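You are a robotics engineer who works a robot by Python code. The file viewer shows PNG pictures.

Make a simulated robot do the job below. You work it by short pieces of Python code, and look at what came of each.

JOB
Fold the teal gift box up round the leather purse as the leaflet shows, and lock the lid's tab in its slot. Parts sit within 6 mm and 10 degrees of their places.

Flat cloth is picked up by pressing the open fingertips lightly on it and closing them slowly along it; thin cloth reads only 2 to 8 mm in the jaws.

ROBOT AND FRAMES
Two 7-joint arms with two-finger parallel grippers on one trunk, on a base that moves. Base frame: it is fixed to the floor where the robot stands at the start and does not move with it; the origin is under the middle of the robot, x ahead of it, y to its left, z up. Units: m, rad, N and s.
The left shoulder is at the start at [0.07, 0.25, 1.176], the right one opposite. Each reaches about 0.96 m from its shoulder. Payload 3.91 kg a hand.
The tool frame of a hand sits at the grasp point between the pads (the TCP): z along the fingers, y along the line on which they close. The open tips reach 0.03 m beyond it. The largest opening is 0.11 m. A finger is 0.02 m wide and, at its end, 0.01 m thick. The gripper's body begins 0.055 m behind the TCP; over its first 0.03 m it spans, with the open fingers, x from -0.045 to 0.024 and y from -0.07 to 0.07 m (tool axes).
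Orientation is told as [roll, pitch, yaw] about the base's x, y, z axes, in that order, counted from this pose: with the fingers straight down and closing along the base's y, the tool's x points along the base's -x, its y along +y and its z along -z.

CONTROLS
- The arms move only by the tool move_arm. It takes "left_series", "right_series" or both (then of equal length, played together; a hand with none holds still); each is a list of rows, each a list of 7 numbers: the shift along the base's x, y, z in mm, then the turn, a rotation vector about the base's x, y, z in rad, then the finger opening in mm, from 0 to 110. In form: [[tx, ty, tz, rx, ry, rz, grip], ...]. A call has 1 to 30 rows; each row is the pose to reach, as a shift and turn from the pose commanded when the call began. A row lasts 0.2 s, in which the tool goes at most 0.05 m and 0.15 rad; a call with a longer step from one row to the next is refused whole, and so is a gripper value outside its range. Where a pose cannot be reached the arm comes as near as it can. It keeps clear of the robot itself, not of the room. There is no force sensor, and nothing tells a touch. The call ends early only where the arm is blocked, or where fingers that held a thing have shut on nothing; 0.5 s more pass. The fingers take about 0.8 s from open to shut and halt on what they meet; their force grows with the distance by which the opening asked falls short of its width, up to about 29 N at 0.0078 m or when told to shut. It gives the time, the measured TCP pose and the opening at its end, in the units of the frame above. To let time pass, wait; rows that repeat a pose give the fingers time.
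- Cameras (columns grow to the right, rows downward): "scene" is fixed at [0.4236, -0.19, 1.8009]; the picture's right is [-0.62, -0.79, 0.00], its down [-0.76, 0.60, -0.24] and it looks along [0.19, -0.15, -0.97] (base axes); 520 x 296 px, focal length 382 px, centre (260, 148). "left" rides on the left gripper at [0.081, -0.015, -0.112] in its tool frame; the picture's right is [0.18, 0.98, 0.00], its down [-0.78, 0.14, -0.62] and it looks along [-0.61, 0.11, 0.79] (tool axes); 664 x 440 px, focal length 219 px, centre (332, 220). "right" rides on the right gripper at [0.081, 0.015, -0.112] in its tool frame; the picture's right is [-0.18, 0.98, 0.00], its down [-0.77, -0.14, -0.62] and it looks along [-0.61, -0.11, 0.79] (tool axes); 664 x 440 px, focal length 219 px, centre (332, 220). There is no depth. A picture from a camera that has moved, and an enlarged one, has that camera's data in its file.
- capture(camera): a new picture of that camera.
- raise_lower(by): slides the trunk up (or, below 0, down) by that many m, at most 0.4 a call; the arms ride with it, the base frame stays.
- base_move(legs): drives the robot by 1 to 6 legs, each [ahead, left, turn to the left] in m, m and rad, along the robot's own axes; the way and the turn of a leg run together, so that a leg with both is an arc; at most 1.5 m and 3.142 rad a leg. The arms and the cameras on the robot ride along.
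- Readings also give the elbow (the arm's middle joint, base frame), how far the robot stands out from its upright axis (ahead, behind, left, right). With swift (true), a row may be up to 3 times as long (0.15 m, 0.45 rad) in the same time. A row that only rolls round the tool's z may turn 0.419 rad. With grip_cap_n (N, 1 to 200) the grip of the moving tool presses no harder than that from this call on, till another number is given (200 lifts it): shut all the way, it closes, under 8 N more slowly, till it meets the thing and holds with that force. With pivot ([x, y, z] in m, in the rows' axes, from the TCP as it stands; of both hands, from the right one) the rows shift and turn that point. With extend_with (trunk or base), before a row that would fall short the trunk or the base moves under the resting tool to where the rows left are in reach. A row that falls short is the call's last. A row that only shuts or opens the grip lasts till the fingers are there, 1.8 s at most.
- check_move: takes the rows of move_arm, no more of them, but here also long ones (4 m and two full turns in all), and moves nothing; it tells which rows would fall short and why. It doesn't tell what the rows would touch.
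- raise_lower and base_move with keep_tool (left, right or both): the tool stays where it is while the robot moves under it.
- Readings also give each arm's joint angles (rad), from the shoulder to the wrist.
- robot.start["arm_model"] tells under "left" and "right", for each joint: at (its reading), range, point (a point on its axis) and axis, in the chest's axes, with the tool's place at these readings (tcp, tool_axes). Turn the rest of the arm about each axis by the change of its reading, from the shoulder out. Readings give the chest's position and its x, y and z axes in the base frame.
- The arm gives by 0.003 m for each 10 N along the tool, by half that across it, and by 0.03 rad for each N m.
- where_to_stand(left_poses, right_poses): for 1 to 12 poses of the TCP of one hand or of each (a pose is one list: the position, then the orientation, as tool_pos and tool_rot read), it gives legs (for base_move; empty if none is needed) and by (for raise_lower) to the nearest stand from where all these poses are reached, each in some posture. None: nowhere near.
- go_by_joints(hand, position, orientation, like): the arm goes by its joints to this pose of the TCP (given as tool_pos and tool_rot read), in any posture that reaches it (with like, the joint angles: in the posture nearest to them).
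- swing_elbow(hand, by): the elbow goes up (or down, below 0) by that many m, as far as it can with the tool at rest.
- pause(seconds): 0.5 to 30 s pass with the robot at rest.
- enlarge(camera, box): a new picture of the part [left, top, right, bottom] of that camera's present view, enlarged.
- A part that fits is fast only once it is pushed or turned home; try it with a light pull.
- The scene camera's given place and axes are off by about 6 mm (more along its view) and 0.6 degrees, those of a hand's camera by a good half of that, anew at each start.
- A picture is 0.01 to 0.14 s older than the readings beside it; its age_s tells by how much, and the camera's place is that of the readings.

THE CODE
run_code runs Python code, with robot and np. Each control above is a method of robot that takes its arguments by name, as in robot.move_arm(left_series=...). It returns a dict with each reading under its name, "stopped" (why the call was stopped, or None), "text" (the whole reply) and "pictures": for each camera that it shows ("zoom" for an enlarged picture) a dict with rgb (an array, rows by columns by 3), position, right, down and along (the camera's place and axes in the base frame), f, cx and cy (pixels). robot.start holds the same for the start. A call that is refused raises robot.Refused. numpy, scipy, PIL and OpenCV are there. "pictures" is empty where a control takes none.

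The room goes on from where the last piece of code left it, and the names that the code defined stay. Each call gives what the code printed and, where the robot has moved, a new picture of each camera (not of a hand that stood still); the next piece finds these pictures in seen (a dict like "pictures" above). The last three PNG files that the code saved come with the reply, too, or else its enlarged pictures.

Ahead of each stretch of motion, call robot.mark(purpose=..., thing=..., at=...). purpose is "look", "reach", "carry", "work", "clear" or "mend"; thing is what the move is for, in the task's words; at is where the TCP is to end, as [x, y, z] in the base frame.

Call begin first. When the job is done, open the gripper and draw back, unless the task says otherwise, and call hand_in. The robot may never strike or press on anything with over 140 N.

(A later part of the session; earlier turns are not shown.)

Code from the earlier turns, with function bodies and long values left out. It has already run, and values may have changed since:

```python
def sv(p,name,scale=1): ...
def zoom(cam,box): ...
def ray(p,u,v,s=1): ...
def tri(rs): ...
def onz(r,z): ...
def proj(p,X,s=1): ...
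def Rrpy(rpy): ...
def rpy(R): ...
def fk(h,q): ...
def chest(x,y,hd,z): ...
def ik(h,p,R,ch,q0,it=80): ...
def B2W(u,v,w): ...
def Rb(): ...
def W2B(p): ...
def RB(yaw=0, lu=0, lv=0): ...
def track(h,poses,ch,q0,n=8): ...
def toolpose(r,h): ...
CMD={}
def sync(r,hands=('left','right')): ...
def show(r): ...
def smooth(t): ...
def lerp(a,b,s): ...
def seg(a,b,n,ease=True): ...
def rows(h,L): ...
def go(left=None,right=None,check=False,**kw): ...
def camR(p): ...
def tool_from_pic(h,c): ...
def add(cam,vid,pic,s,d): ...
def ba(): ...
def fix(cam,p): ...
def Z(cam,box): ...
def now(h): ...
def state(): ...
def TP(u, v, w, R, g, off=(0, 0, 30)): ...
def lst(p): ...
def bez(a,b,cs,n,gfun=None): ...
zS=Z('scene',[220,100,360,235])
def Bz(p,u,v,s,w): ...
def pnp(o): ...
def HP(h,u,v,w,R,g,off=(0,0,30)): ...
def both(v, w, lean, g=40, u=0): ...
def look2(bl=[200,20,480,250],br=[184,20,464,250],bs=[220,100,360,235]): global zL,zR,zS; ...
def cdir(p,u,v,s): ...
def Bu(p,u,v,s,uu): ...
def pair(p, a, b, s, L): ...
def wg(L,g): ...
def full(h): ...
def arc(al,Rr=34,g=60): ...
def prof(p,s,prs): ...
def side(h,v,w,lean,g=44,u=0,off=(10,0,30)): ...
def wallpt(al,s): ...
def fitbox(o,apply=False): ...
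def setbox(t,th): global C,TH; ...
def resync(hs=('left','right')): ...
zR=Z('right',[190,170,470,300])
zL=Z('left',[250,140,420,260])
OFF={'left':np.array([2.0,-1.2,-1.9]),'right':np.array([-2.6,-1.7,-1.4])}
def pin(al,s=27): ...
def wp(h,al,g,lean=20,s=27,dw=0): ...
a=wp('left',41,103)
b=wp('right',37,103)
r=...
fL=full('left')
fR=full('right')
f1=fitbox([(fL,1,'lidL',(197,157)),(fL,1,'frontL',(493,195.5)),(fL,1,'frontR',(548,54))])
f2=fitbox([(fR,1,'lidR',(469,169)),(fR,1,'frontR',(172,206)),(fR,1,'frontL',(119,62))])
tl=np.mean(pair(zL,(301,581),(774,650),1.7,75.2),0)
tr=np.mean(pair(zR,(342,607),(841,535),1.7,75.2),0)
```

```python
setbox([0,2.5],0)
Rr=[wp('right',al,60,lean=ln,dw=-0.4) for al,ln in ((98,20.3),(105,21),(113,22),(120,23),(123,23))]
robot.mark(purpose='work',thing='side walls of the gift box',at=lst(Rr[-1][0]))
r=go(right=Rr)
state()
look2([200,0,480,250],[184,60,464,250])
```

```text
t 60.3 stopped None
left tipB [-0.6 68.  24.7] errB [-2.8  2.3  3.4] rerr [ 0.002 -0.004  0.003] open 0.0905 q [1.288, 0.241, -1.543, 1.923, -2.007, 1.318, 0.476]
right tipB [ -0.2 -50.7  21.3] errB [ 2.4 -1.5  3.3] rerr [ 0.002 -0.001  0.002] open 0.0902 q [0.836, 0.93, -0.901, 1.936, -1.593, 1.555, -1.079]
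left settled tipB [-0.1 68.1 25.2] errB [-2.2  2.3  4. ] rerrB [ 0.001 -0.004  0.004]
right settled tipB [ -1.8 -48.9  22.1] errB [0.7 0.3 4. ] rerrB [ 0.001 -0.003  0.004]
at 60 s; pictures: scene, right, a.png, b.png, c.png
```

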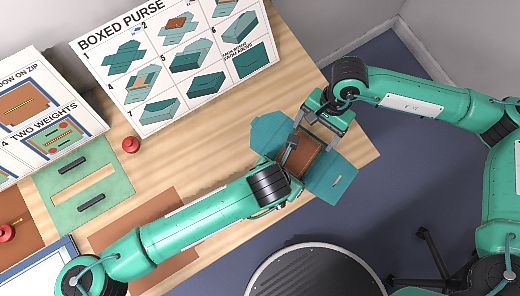

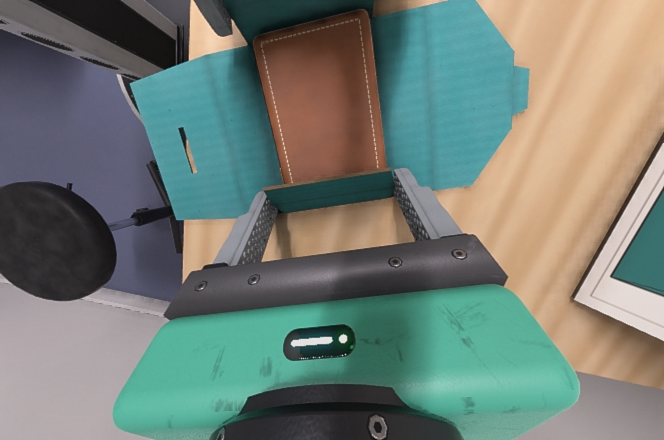

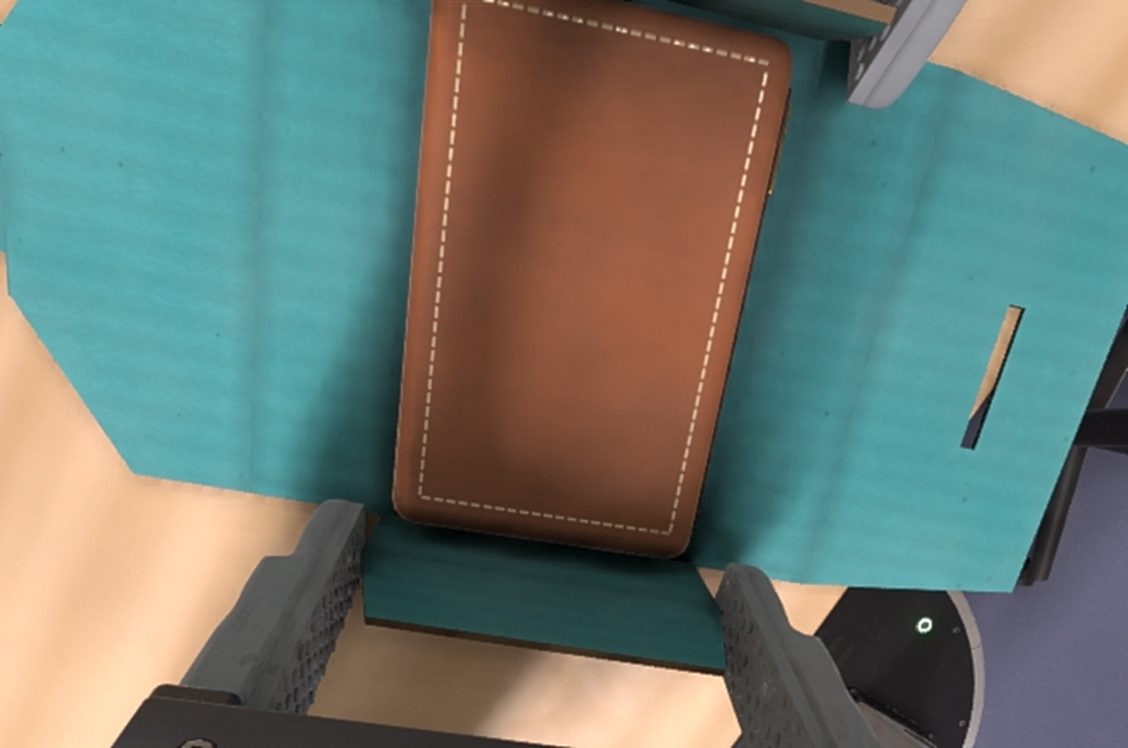

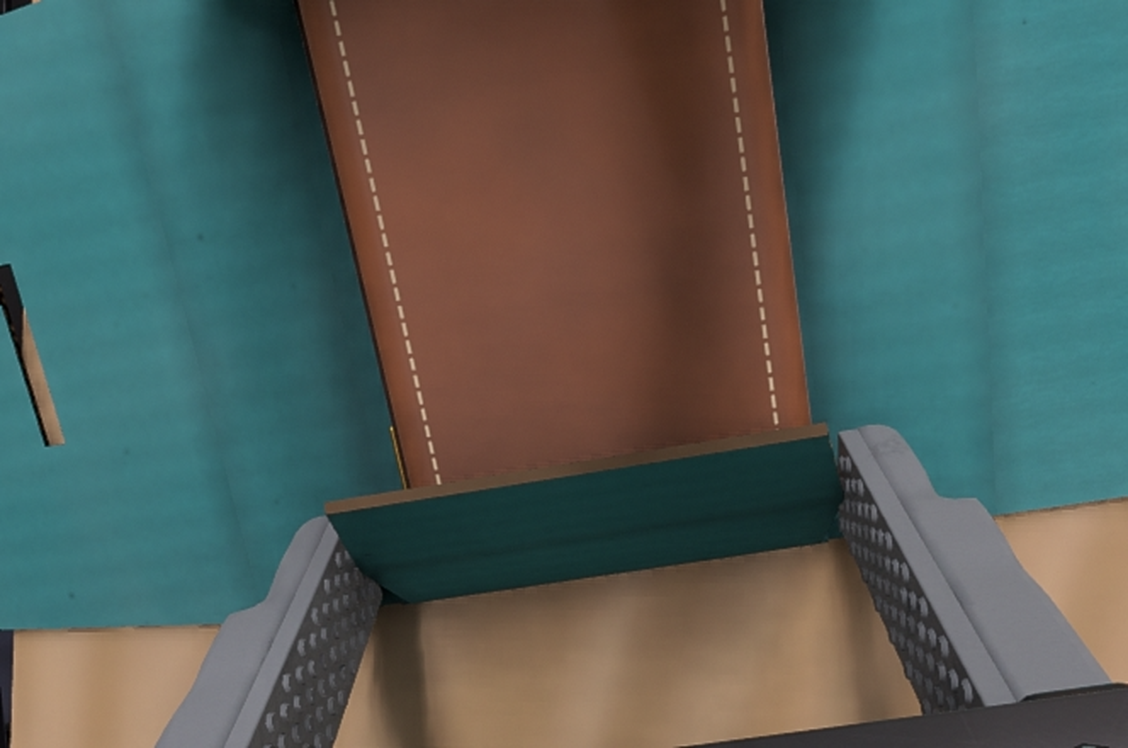

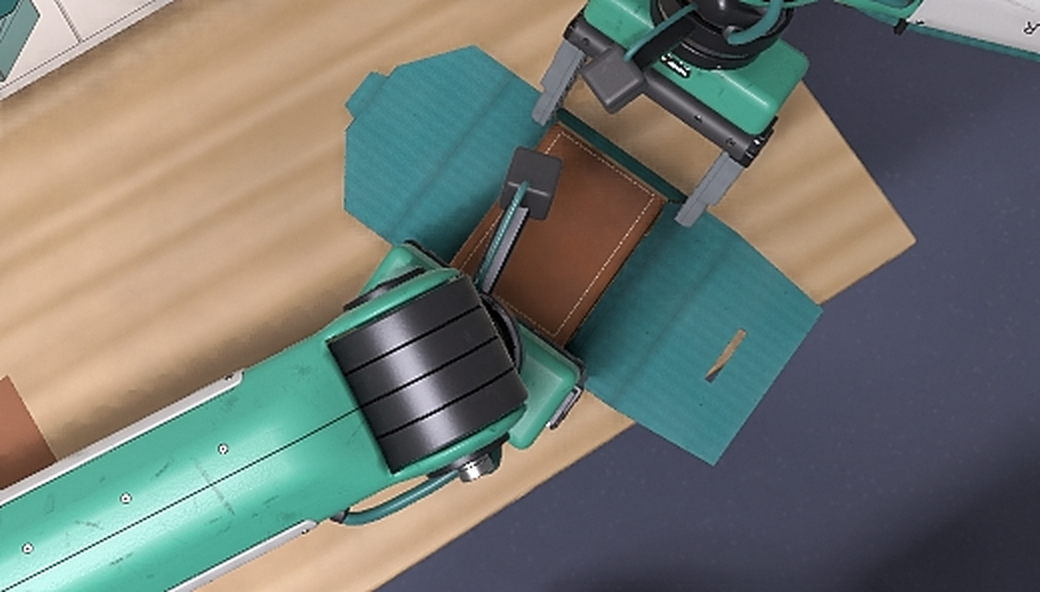

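```python
fL=full('left'); fR=full('right')
f3=fitbox([(zS,2,'lidR',(472,45)),(zS,2,'lidL',(344,209)),(zS,2,'frontL',(713,465)),(zS,2,'frontR',(823,309))])
tr=np.mean(pair(zR,(326,513),(829,436),1.7,75.2),0); print(tr,pair(zR,(325,502),(827,424),1.7,75.2))
print(Bz(zR,405,603,1.7,0),Bz(zR,826,541,1.7,0))
b0=(Bz(zR,405,603,1.7,0.8)+Bz(zR,826,541,1.7,0.8))/2; print(np.degrees(np.arctan2(tr[2]-b0[2],-(tr[1]-b0[1]))))
print('purse',pair(zL,(419,497),(671,533),1.7,65.3),Bz(zL,767,62,1.7,20.5),'lidL',Bz(zL,134,473,1.7,2.5),Bz(zL,1013,592,1.7,2.5))
z=Z('left',[390,0,470,45]); sv(z,'a.png',1.5)
z=Z('right',[250,170,320,225]); sv(z,'b.png',1.5)
```

```text
shift [1.1 1.5] turn -0.07 res [[0.7, 0.1], [0.2, -0.2], [-0.5, 0.2], [-0.5, -0.1]]
[ -1.7  -37.55  59.7 ] (array([-39.3, -35.6,  59.1]), array([ 35.9, -36.3,  59.1]))
[-49.3 -63.5   0. ] [ 45.  -63.9   0. ]
113.77719801616995
purse (array([34.1, 55.8, 22.1]), array([-31.1,  54.3,  22.1])) [-29.3 -47.3  20.5] lidL [112.2  63.7   2.5] [-146.4   56.8    2.5]
at 60 s; pictures: a.png, b.png
```

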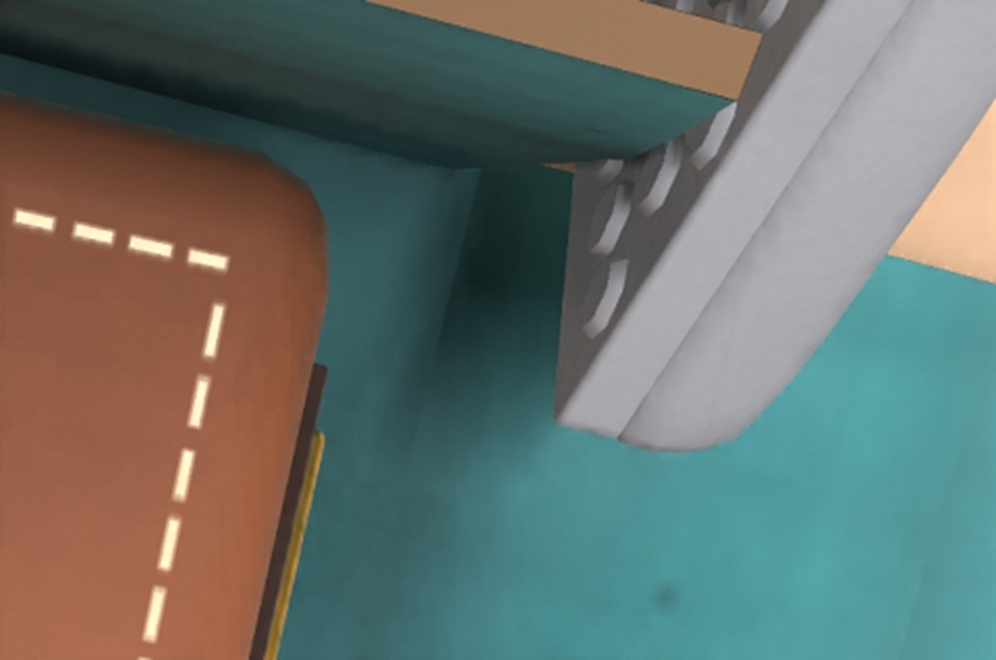

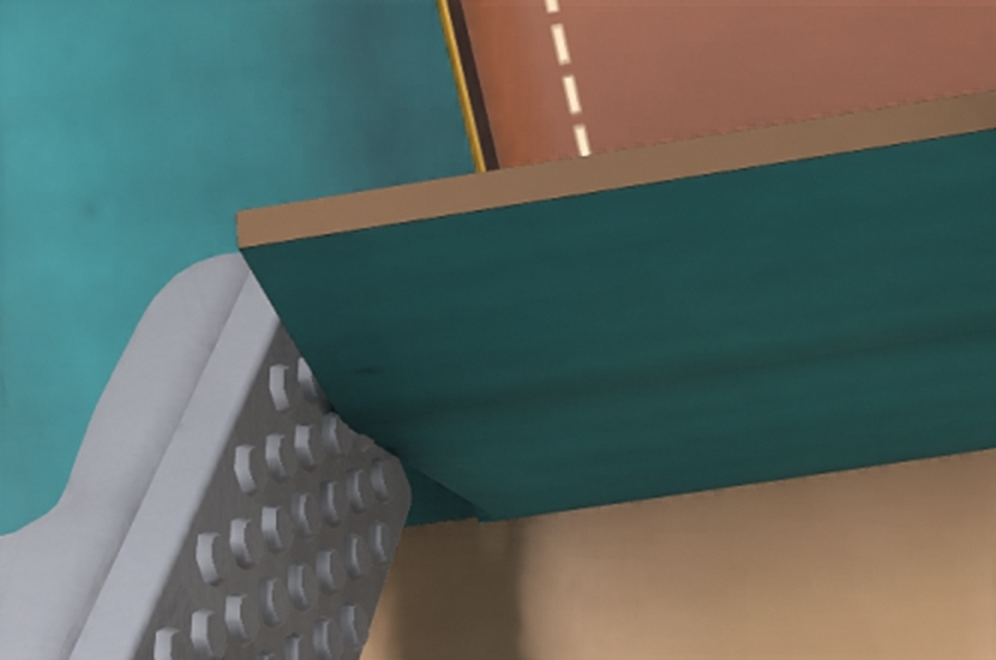

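```python
Rr=[wp('right',al,60,lean=ln,dw=dw) for al,ln,dw in ((128,23,-0.4),(133,24,-0.2),(133,24,-0.2),(124,24,0),(110,23,0),(96,22,0),(85,21,0),(80,21,0),(79,21,0),(79,21,0),(79,21,0),(79,21,0),(79,21,0))]
L=[wp('left',al,60,lean=ln,dw=dw) for al,ln,dw in ((80,20,-.3),(80,20,-.3),(80,20,-.3),(80,20,-.3),(80,20,-.3),(82,20,0),(87,20,0),(95,21,0),(104,22,0),(113,23,0),(120,23,0),(125,24,0),(127,24,0))]
robot.mark(purpose='work',thing='side walls of the gift box',at=lst(L[-1][0]))
r=go(left=L,right=Rr)
state()
look2([200,60,480,250],[184,0,464,250])
```

```text
t 63.0 stopped None
left tipB [-0.3 46.1 23.9] errB [-2.3  1.3  7. ] rerr [0.001 0.    0.001] open 0.0905 q [1.264, 0.225, -1.534, 1.897, -2.054, 1.255, 0.469]
right tipB [ -1.  -68.7  24.3] errB [1.5 0.5 2.1] rerr [ 0.002 -0.001  0.001] open 0.0902 q [0.85, 0.948, -0.901, 1.92, -1.606, 1.576, -1.1]
left settled tipB [-0.9 46.1 21.7] errB [-2.9  1.4  4.8] rerrB [-0.001  0.001  0.004]
right settled tipB [ -1.  -67.7  24.4] errB [1.6 1.6 2.2] rerrB [-0.001  0.     0.004]
at 63 s; pictures: scene, right, left, a.png, b.png, c.png
```

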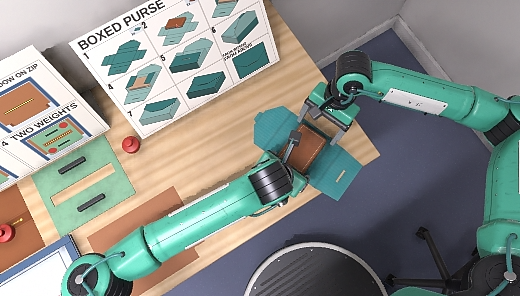

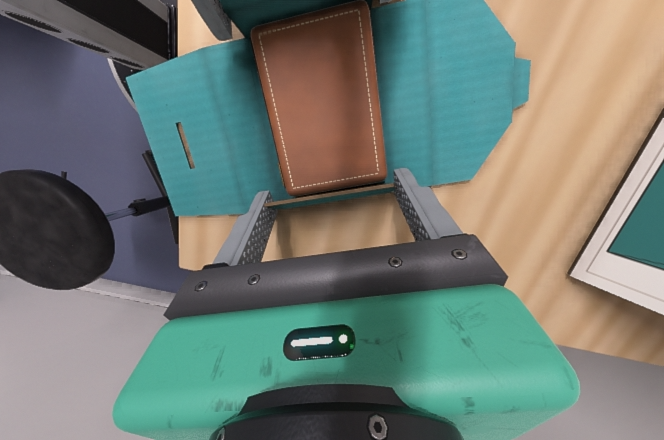

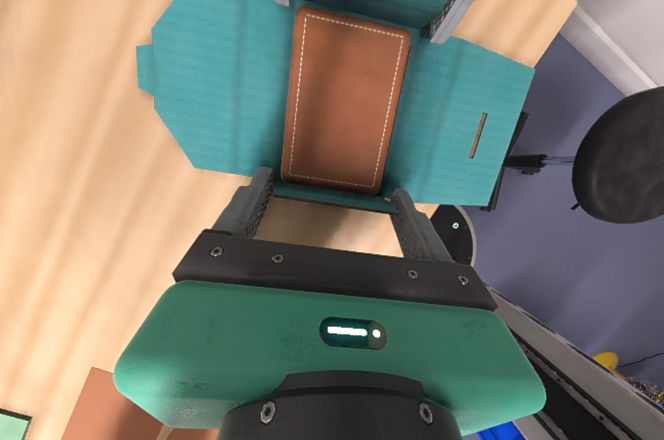

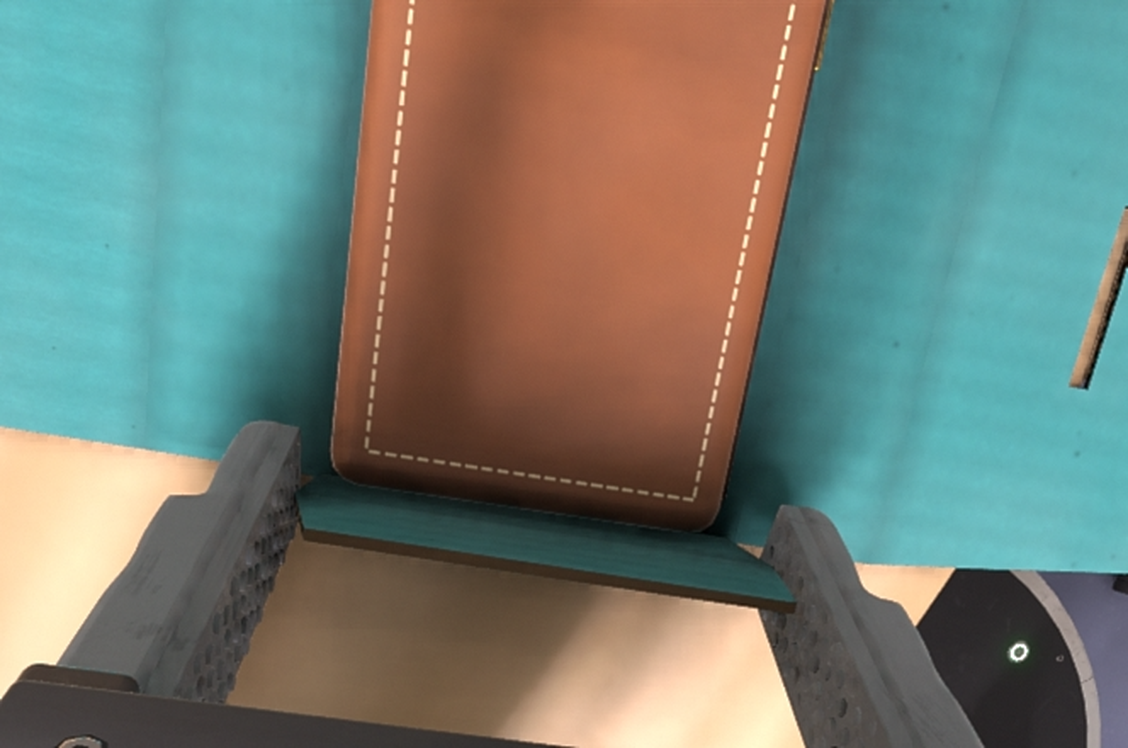

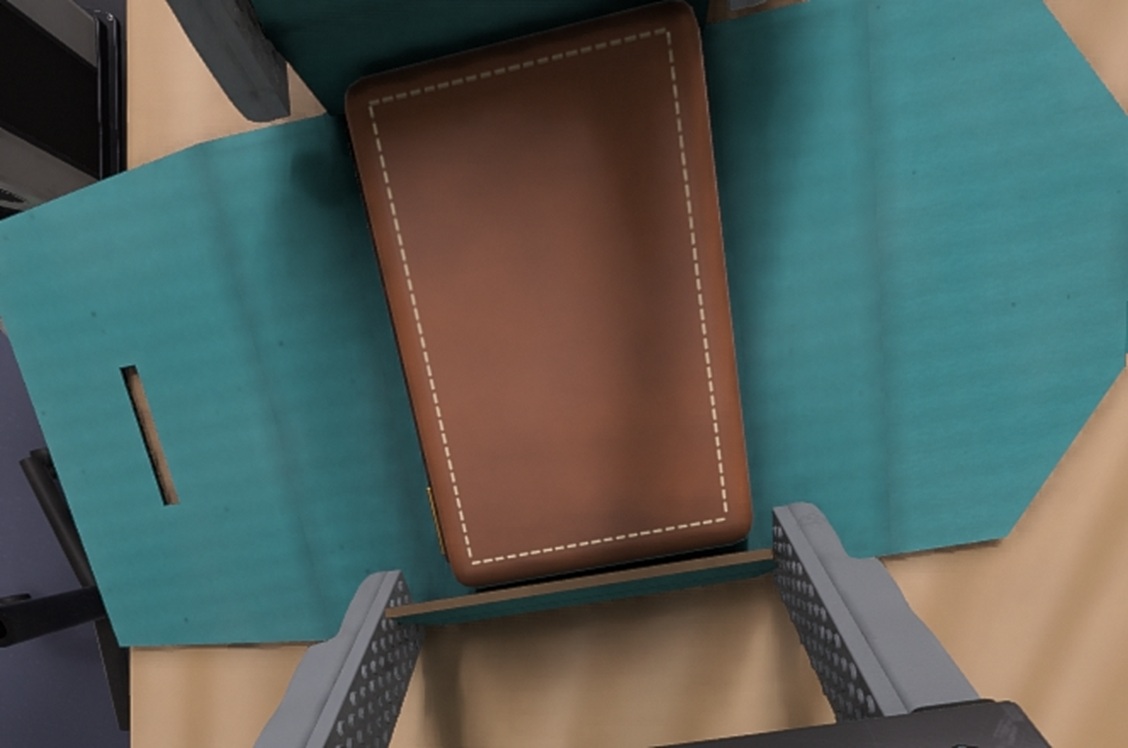

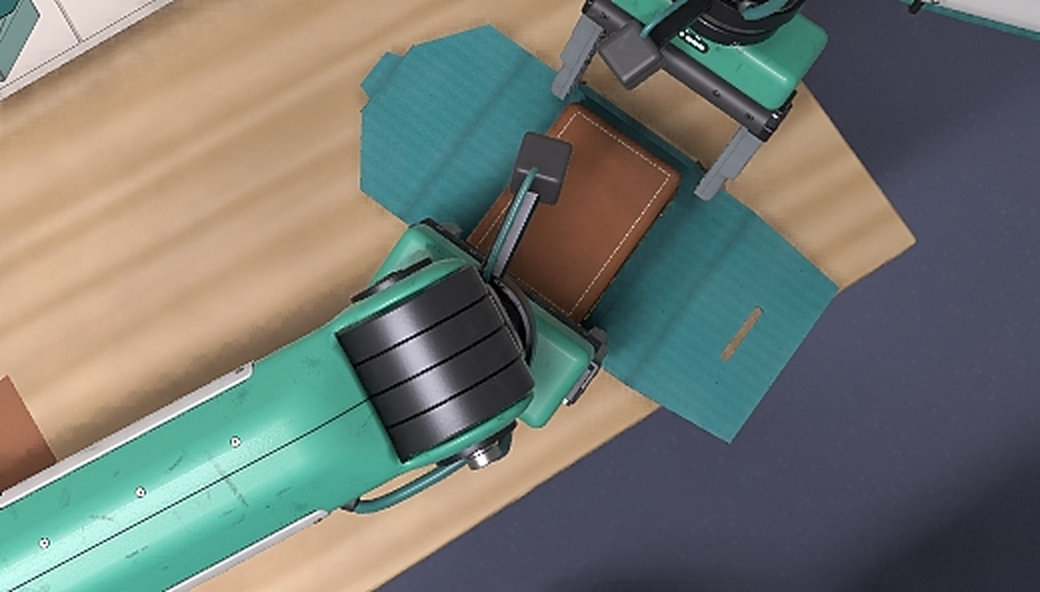

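```python
fL=full('left'); fR=full('right')
f1=fitbox([(fL,1,'lidL',(194,166.5)),(fL,1,'frontL',(489,206)),(fL,1,'frontR',(535.5,69))])
f2=fitbox([(zR,1.7,'lidR',(1007,537)),(zR,1.7,'frontR',(119,646)),(fR,1,'frontL',(126,79))])
f3=fitbox([(zS,2,'lidR',(488,24)),(zS,2,'lidL',(360,188)),(zS,2,'frontL',(729,443)),(zS,2,'frontR',(839,288))])
setbox([0,(f1[0][1]+f2[0][1]+f3[0][1])/3],0)
tl=np.mean(pair(zL,(300,529),(795,601),1.7,75.2),0); tr=np.mean(pair(zR,(386,616),(772,558),1.7,75.2),0)
print(tl,tr, np.degrees(np.arctan2(tl[2]-0.85,tl[1]-63)),np.degrees(np.arctan2(tr[2]-0.85,-tr[1]-64.7)))
print('purse',pair(zL,(366,452),(695,499),1.7,65.3),pair(zR,(472,563),(726,519),1.7,65.3))
for h in ('left','right'):
    p,R=now(h); print(h,[W2B(p+R@np.array([x,0,z])).round(1) for x,z in ((0.01,0.03),(-0.01,0.03),(0,0.026))], 'cmd',(W2B(CMD[h][0]+CMD[h][1]@np.array([0,0,0.026]))-OFF[h]).round(1))
```

```text
shift [ -2.4 -16.7] turn -0.28 res [[2.4, 0.5], [-1.4, 0.7], [-1.1, -1.3]]
shift [ -2.3 -14.8] turn -0.06 res [[4.1, -0.6], [-3.0, -0.1], [-1.0, 0.6]]
shift [  1.  -14.5] turn -0.15 res [[1.1, -0.3], [0.4, 0.2], [-0.7, 0.4], [-0.9, -0.2]]
[-0.3 64.9 63.9] [ -1.1 -48.2  65.4] 88.2739247225603 104.33867560740318
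purse (array([33.9, 55.6, 19.7]), array([-31.4,  54.4,  19.7])) (array([-30.5, -45.2,  22.1]), array([ 34.8, -44.5,  22.1]))
left [array([-0.9, 52.3, 25.7]), array([-1. , 70.6, 17.6]), array([-0.9, 63.1, 25.3])] cmd [ 0.  62.9 22.4]
right [array([ -1.1, -43. ,  28. ]), array([ -1. , -61.7,  20.8]), array([ -1. , -53.8,  28.1])] cmd [ -0.  -53.6  27.4]
at 63 s; pictures: none, as the robot has not moved
```

```python
PIN={'left':(25,(0,0,25.5)),'right':(27.5,(-3.3,0,24.5))}
def wp2(h,al,lean,dw=0,g=60):
    v,w=pin(al,PIN[h][0]); return side(h,v,w+dw,lean,g,0,PIN[h][1])
seq=[(84,102,-1),(74,100,-0.5),(63,96,-0.3),(56,88,-0.3),(55,77,-0.3),(58,66,0),(66,61,0),(78,60,0),(91,60,0),(103,60,0),(113,60,0),(119,60,0),(121,60,0)]
L=[wp2('left',a,24,dw) for a,b,dw in seq]; Rr=[wp2('right',b,21,0.3 if b>80 else -0.7) for a,b,dw in seq]
robot.mark(purpose='work',thing='side walls of the gift box',at=lst(L[-1][0]))
r=go(left=L,right=Rr)
state()
look2([200,60,480,250],[184,0,464,250])
```

```text
t 65.8 stopped None
left tipB [-0.9 50.8 19.5] errB [-2.8  2.9  3.2] rerr [ 0.001  0.001 -0.002] open 0.0905 q [1.272, 0.195, -1.545, 1.861, -2.049, 1.244, 0.466]
right tipB [ -0.6 -72.7  21.3] errB [2.1 1.3 2.6] rerr [0.006 0.003 0.002] open 0.0902 q [0.845, 0.97, -0.892, 1.883, -1.59, 1.573, -1.155]
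left settled tipB [-0.5 49.1 20.9] errB [-2.5  1.2  4.6] rerrB [0.001 0.    0.003]
right settled tipB [ -1.4 -72.6  21.2] errB [1.2 1.5 2.6] rerrB [0.004 0.001 0.001]
at 66 s; pictures: scene, right, left, a.png, b.png, c.png
```

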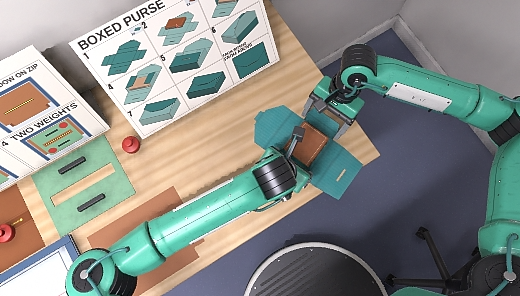

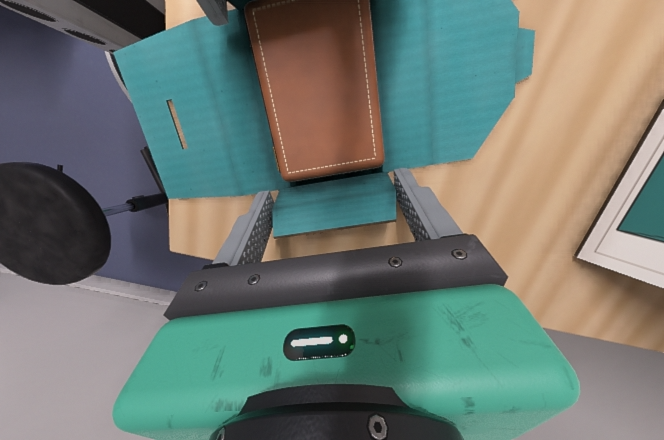

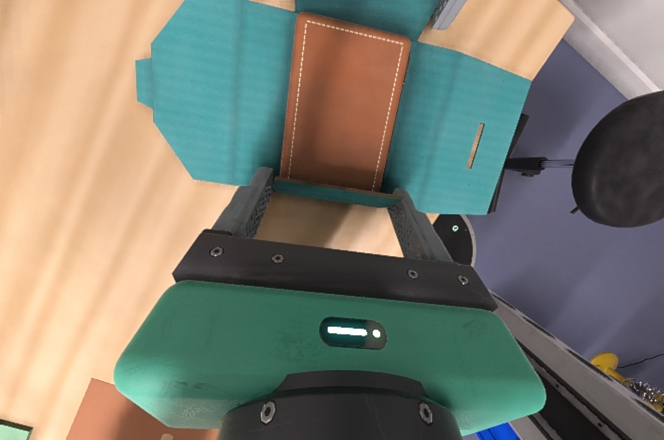

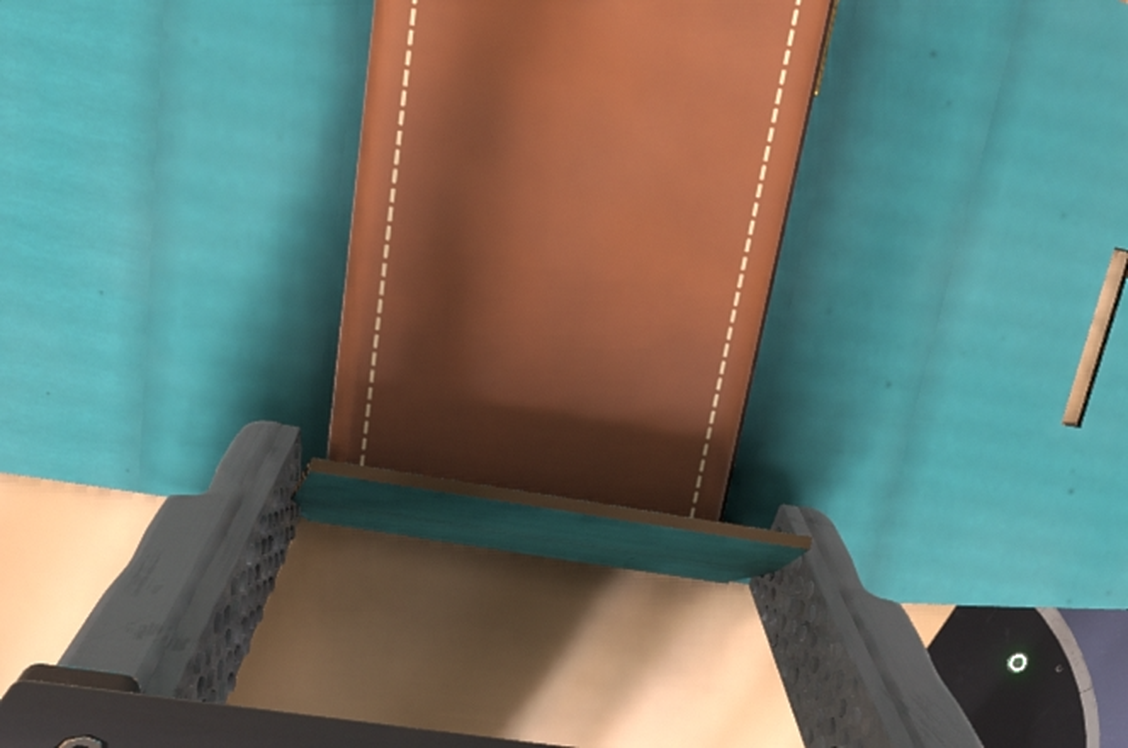

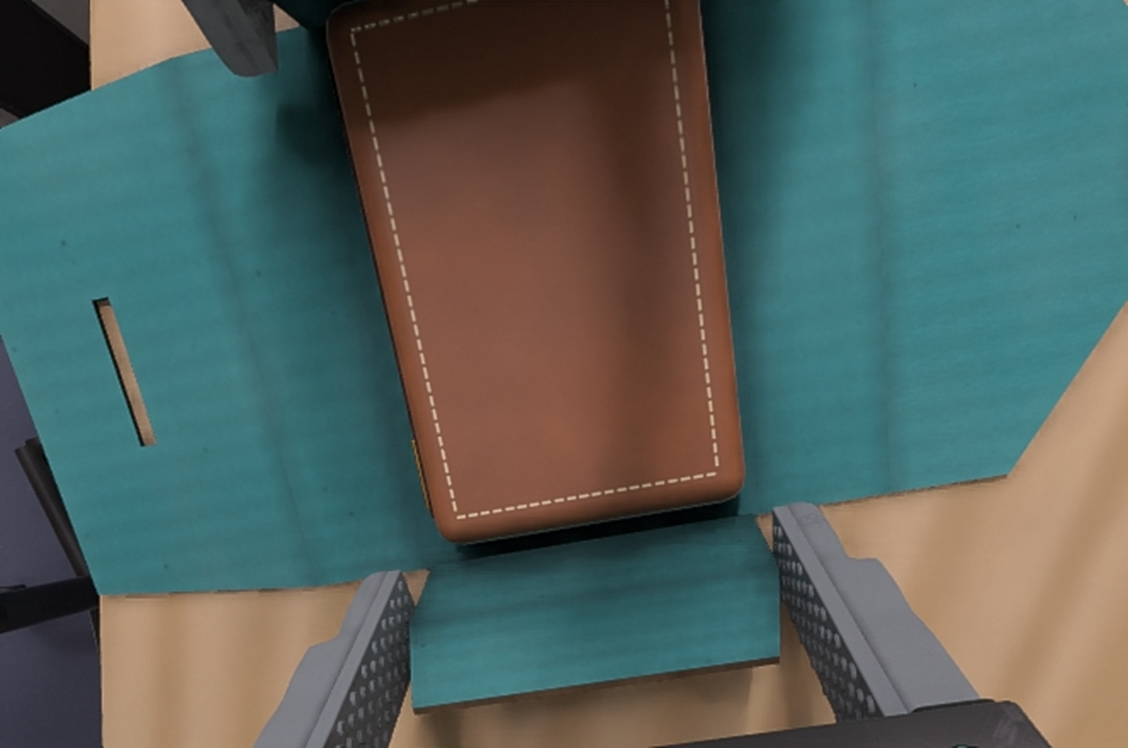

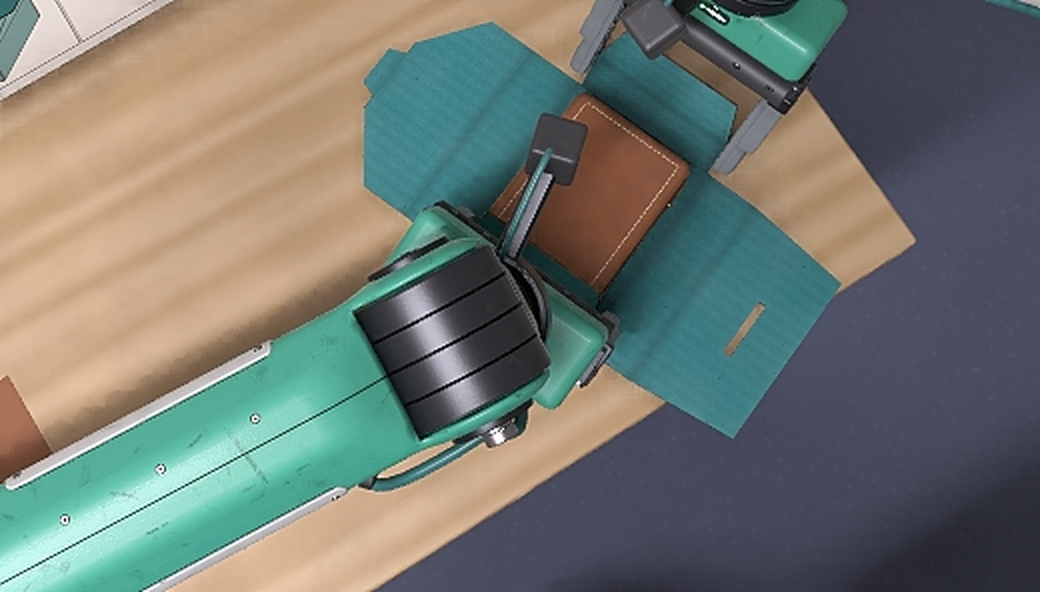

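```python
fL=full('left'); fR=full('right')
f3=fitbox([(zS,2,'lidR',(493,22)),(zS,2,'lidL',(363,183)),(zS,2,'frontL',(733,438)),(zS,2,'frontR',(841,285))])
tl=np.mean(pair(zL,(310,472),(811,549),1.7,75.2),0); bl=Bz(zL,729,581,1.7,1.5)
print(tl,bl,np.degrees(np.arctan2(tl[2]-bl[2],tl[1]-bl[1])))
prof(zR,1.7,[((428,568),(756,517),91.2),((413,709),(780,657),75.2)])
print('purse',pair(zR,(457,518),(717,473),1.7,65.3), 'base',Bz(zR,428,568,1.7,3),Bz(zR,756,517,1.7,3),Bz(zR,1009,475,1.7,3))
print([Bz(zS,*a,2,19.8) for a in [(587,102),(679,169),(593,286)]])
```

```text
shift [ 0.6 -2.3] turn -0.28 res [[-0.0, 0.2], [1.1, 0.0], [-0.7, -0.6], [-0.4, 0.4]]
[-0.5  44.15 63.  ] [-47.3  60.    1.5] 104.45197793648212
[array([ -1.3, -66.6,   5.1]), array([ -1.4, -88.8,  60.9])] [(68.3, 60.1)]
purse (array([-31.9, -53.6,  19.8]), array([ 33.4, -53.5,  19.8])) base [-47.6 -66.4   3. ] [ 44.7 -67.3   3. ] [110.2 -67.2   3. ]
[array([ 35.2, -53.1,  19.8]), array([-30.7, -52. ,  19.8]), array([-30.9,  34.1,  19.8])]
at 66 s; pictures: none, as the robot has not moved
```

```python
def shift(h,du,dv,dw,g=None,base=None):
    c=base or CMD[h]; return [c[0]+Rb()@np.array([du,dv,dw])/1000,c[1],c[2] if g is None else g]
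setbox([0,-2.6],0)
a=shift('left',0,-8,-1.2); b=shift('right',0,0.5,-0.4)
robot.mark(purpose='work',thing='side walls of the gift box',at=lst(a[0]))
r=go(left=seg(CMD['left'],a,4),right=seg(CMD['right'],b,4))
state()
look2([200,60,480,250],[184,0,464,250])
```

```text
t 66.9 stopped None
left tipB [ 0.  43.4 19.2] errB [-2.   0.6  4.2] rerr [0.009 0.001 0.001] open 0.0902 q [1.272, 0.176, -1.548, 1.836, -2.049, 1.246, 0.466]
right tipB [ -0.4 -70.5  21.5] errB [2.1 0.5 3.3] rerr [ 0.003 -0.001  0.001] open 0.0903 q [0.845, 0.97, -0.892, 1.887, -1.592, 1.574, -1.154]
left settled tipB [-0.2 45.5 18. ] errB [-2.3  2.8  3. ] rerrB [ 0.008 -0.001  0.007]
right settled tipB [ -1.5 -70.   22.2] errB [1.1 1.1 4. ] rerrB [-0.001 -0.     0.001]
at 67 s; pictures: scene, left, a.png, b.png, c.png
```

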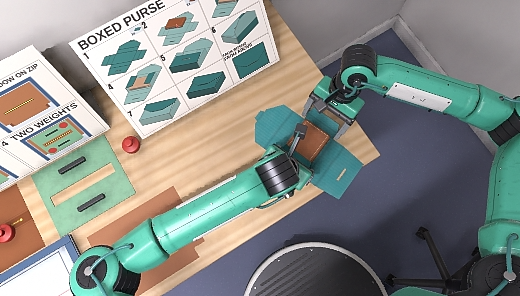

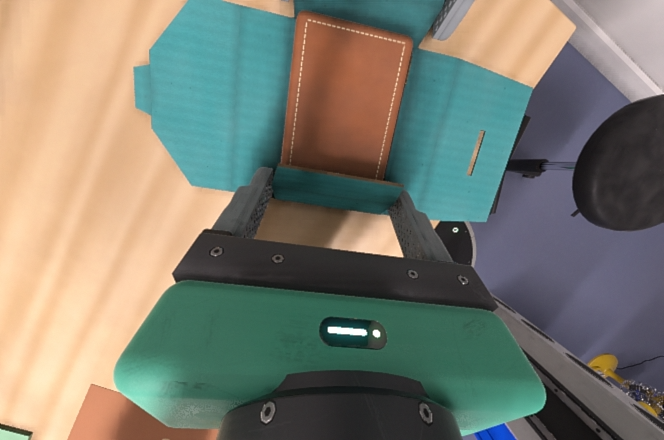

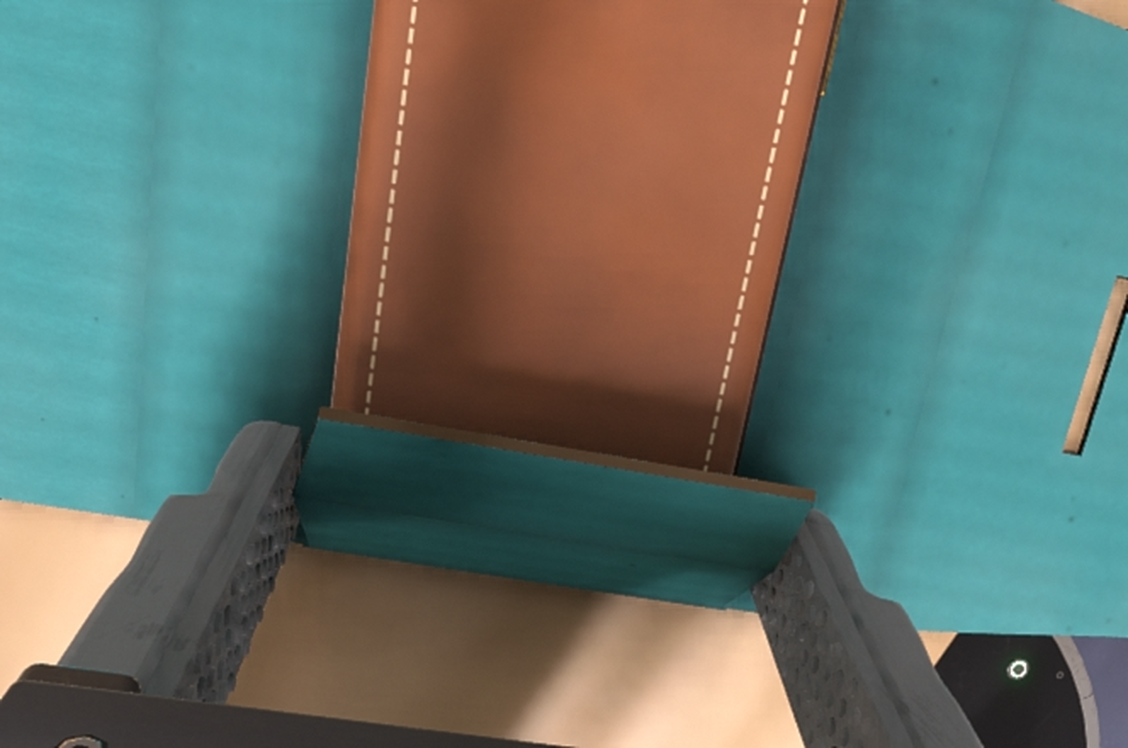

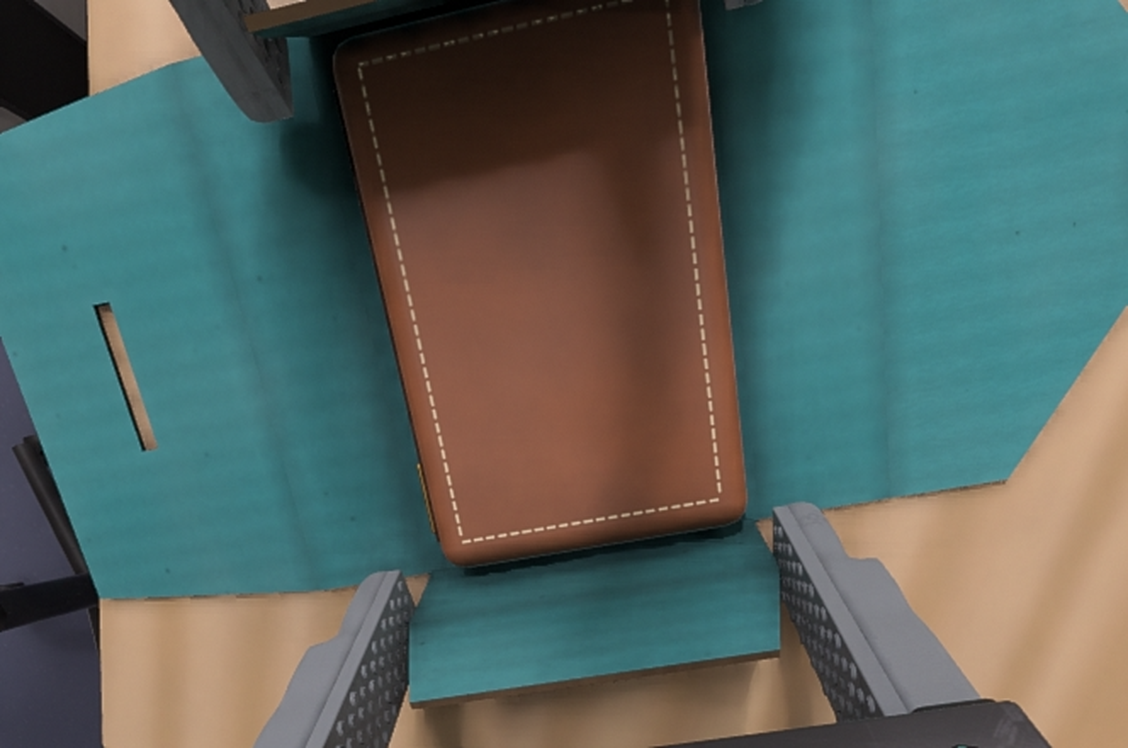

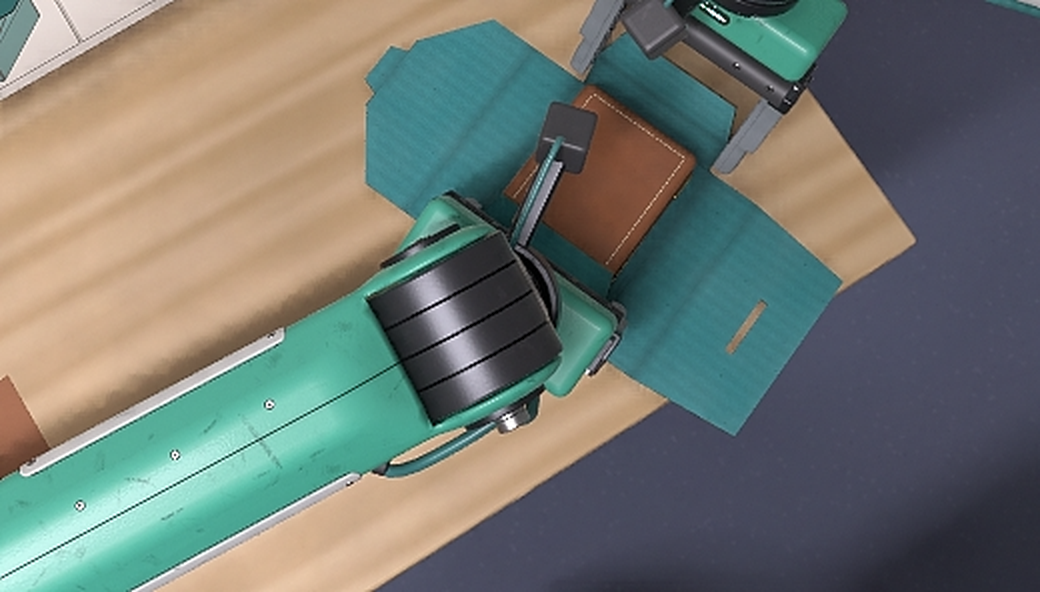

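```python
tl=np.mean(pair(zL,(318,418),(815,500),1.7,75.2),0); bl=Bz(zL,726,608,1.7,1.0)
print(tl,bl,np.degrees(np.arctan2(tl[2]-bl[2],tl[1]-bl[1])))
n=12; L=[];Rr=[]
for i in range(1,n+1):
    s=smooth(min(1,i/7)); t=smooth(np.clip((i-3)/9,0,1))
    al=np.radians(69+s*(104-69)); dv=27.5*(np.cos(np.radians(69))-np.cos(al)); dw=27.5*(np.sin(al)-np.sin(np.radians(69)))
    Rr.append(shift('right',-8*t,dv+45*t,dw+1.6*s))
    L.append(shift('left',-8*t,7*s+45*t,3.8*s))
robot.mark(purpose='work',thing='side walls of the gift box',at=lst(L[-1][0]))
r=go(left=L,right=Rr)
setbox([-8,44],0)
state()
look2([200,0,480,250],[184,0,464,250])
```

```text
[-0.2  32.95 57.3 ] [-47.   62.1   1. ] 117.37340359950934
t 69.6 stopped None
left tipB [-9.  96.5 20.6] errB [-3.1  1.9  1.8] rerr [ 0.006 -0.002  0.002] open 0.0901 q [1.262, 0.29, -1.55, 1.997, -2.073, 1.265, 0.51]
right tipB [ -9.4 -10.3  22.8] errB [ 1.1 -0.7  2. ] rerr [-0.001 -0.002 -0.002] open 0.0902 q [0.841, 0.913, -0.922, 2.002, -1.642, 1.564, -0.988]
left settled tipB [-0.2 52.4 21. ] errB [-2.3  1.8  2.2] rerrB [ 0.005 -0.002  0.003]
right settled tipB [ -0.9 -53.   23.7] errB [1.6 0.6 2.9] rerrB [-0.002 -0.001 -0.003]
at 70 s; pictures: scene, right, left, a.png, b.png, c.png
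```

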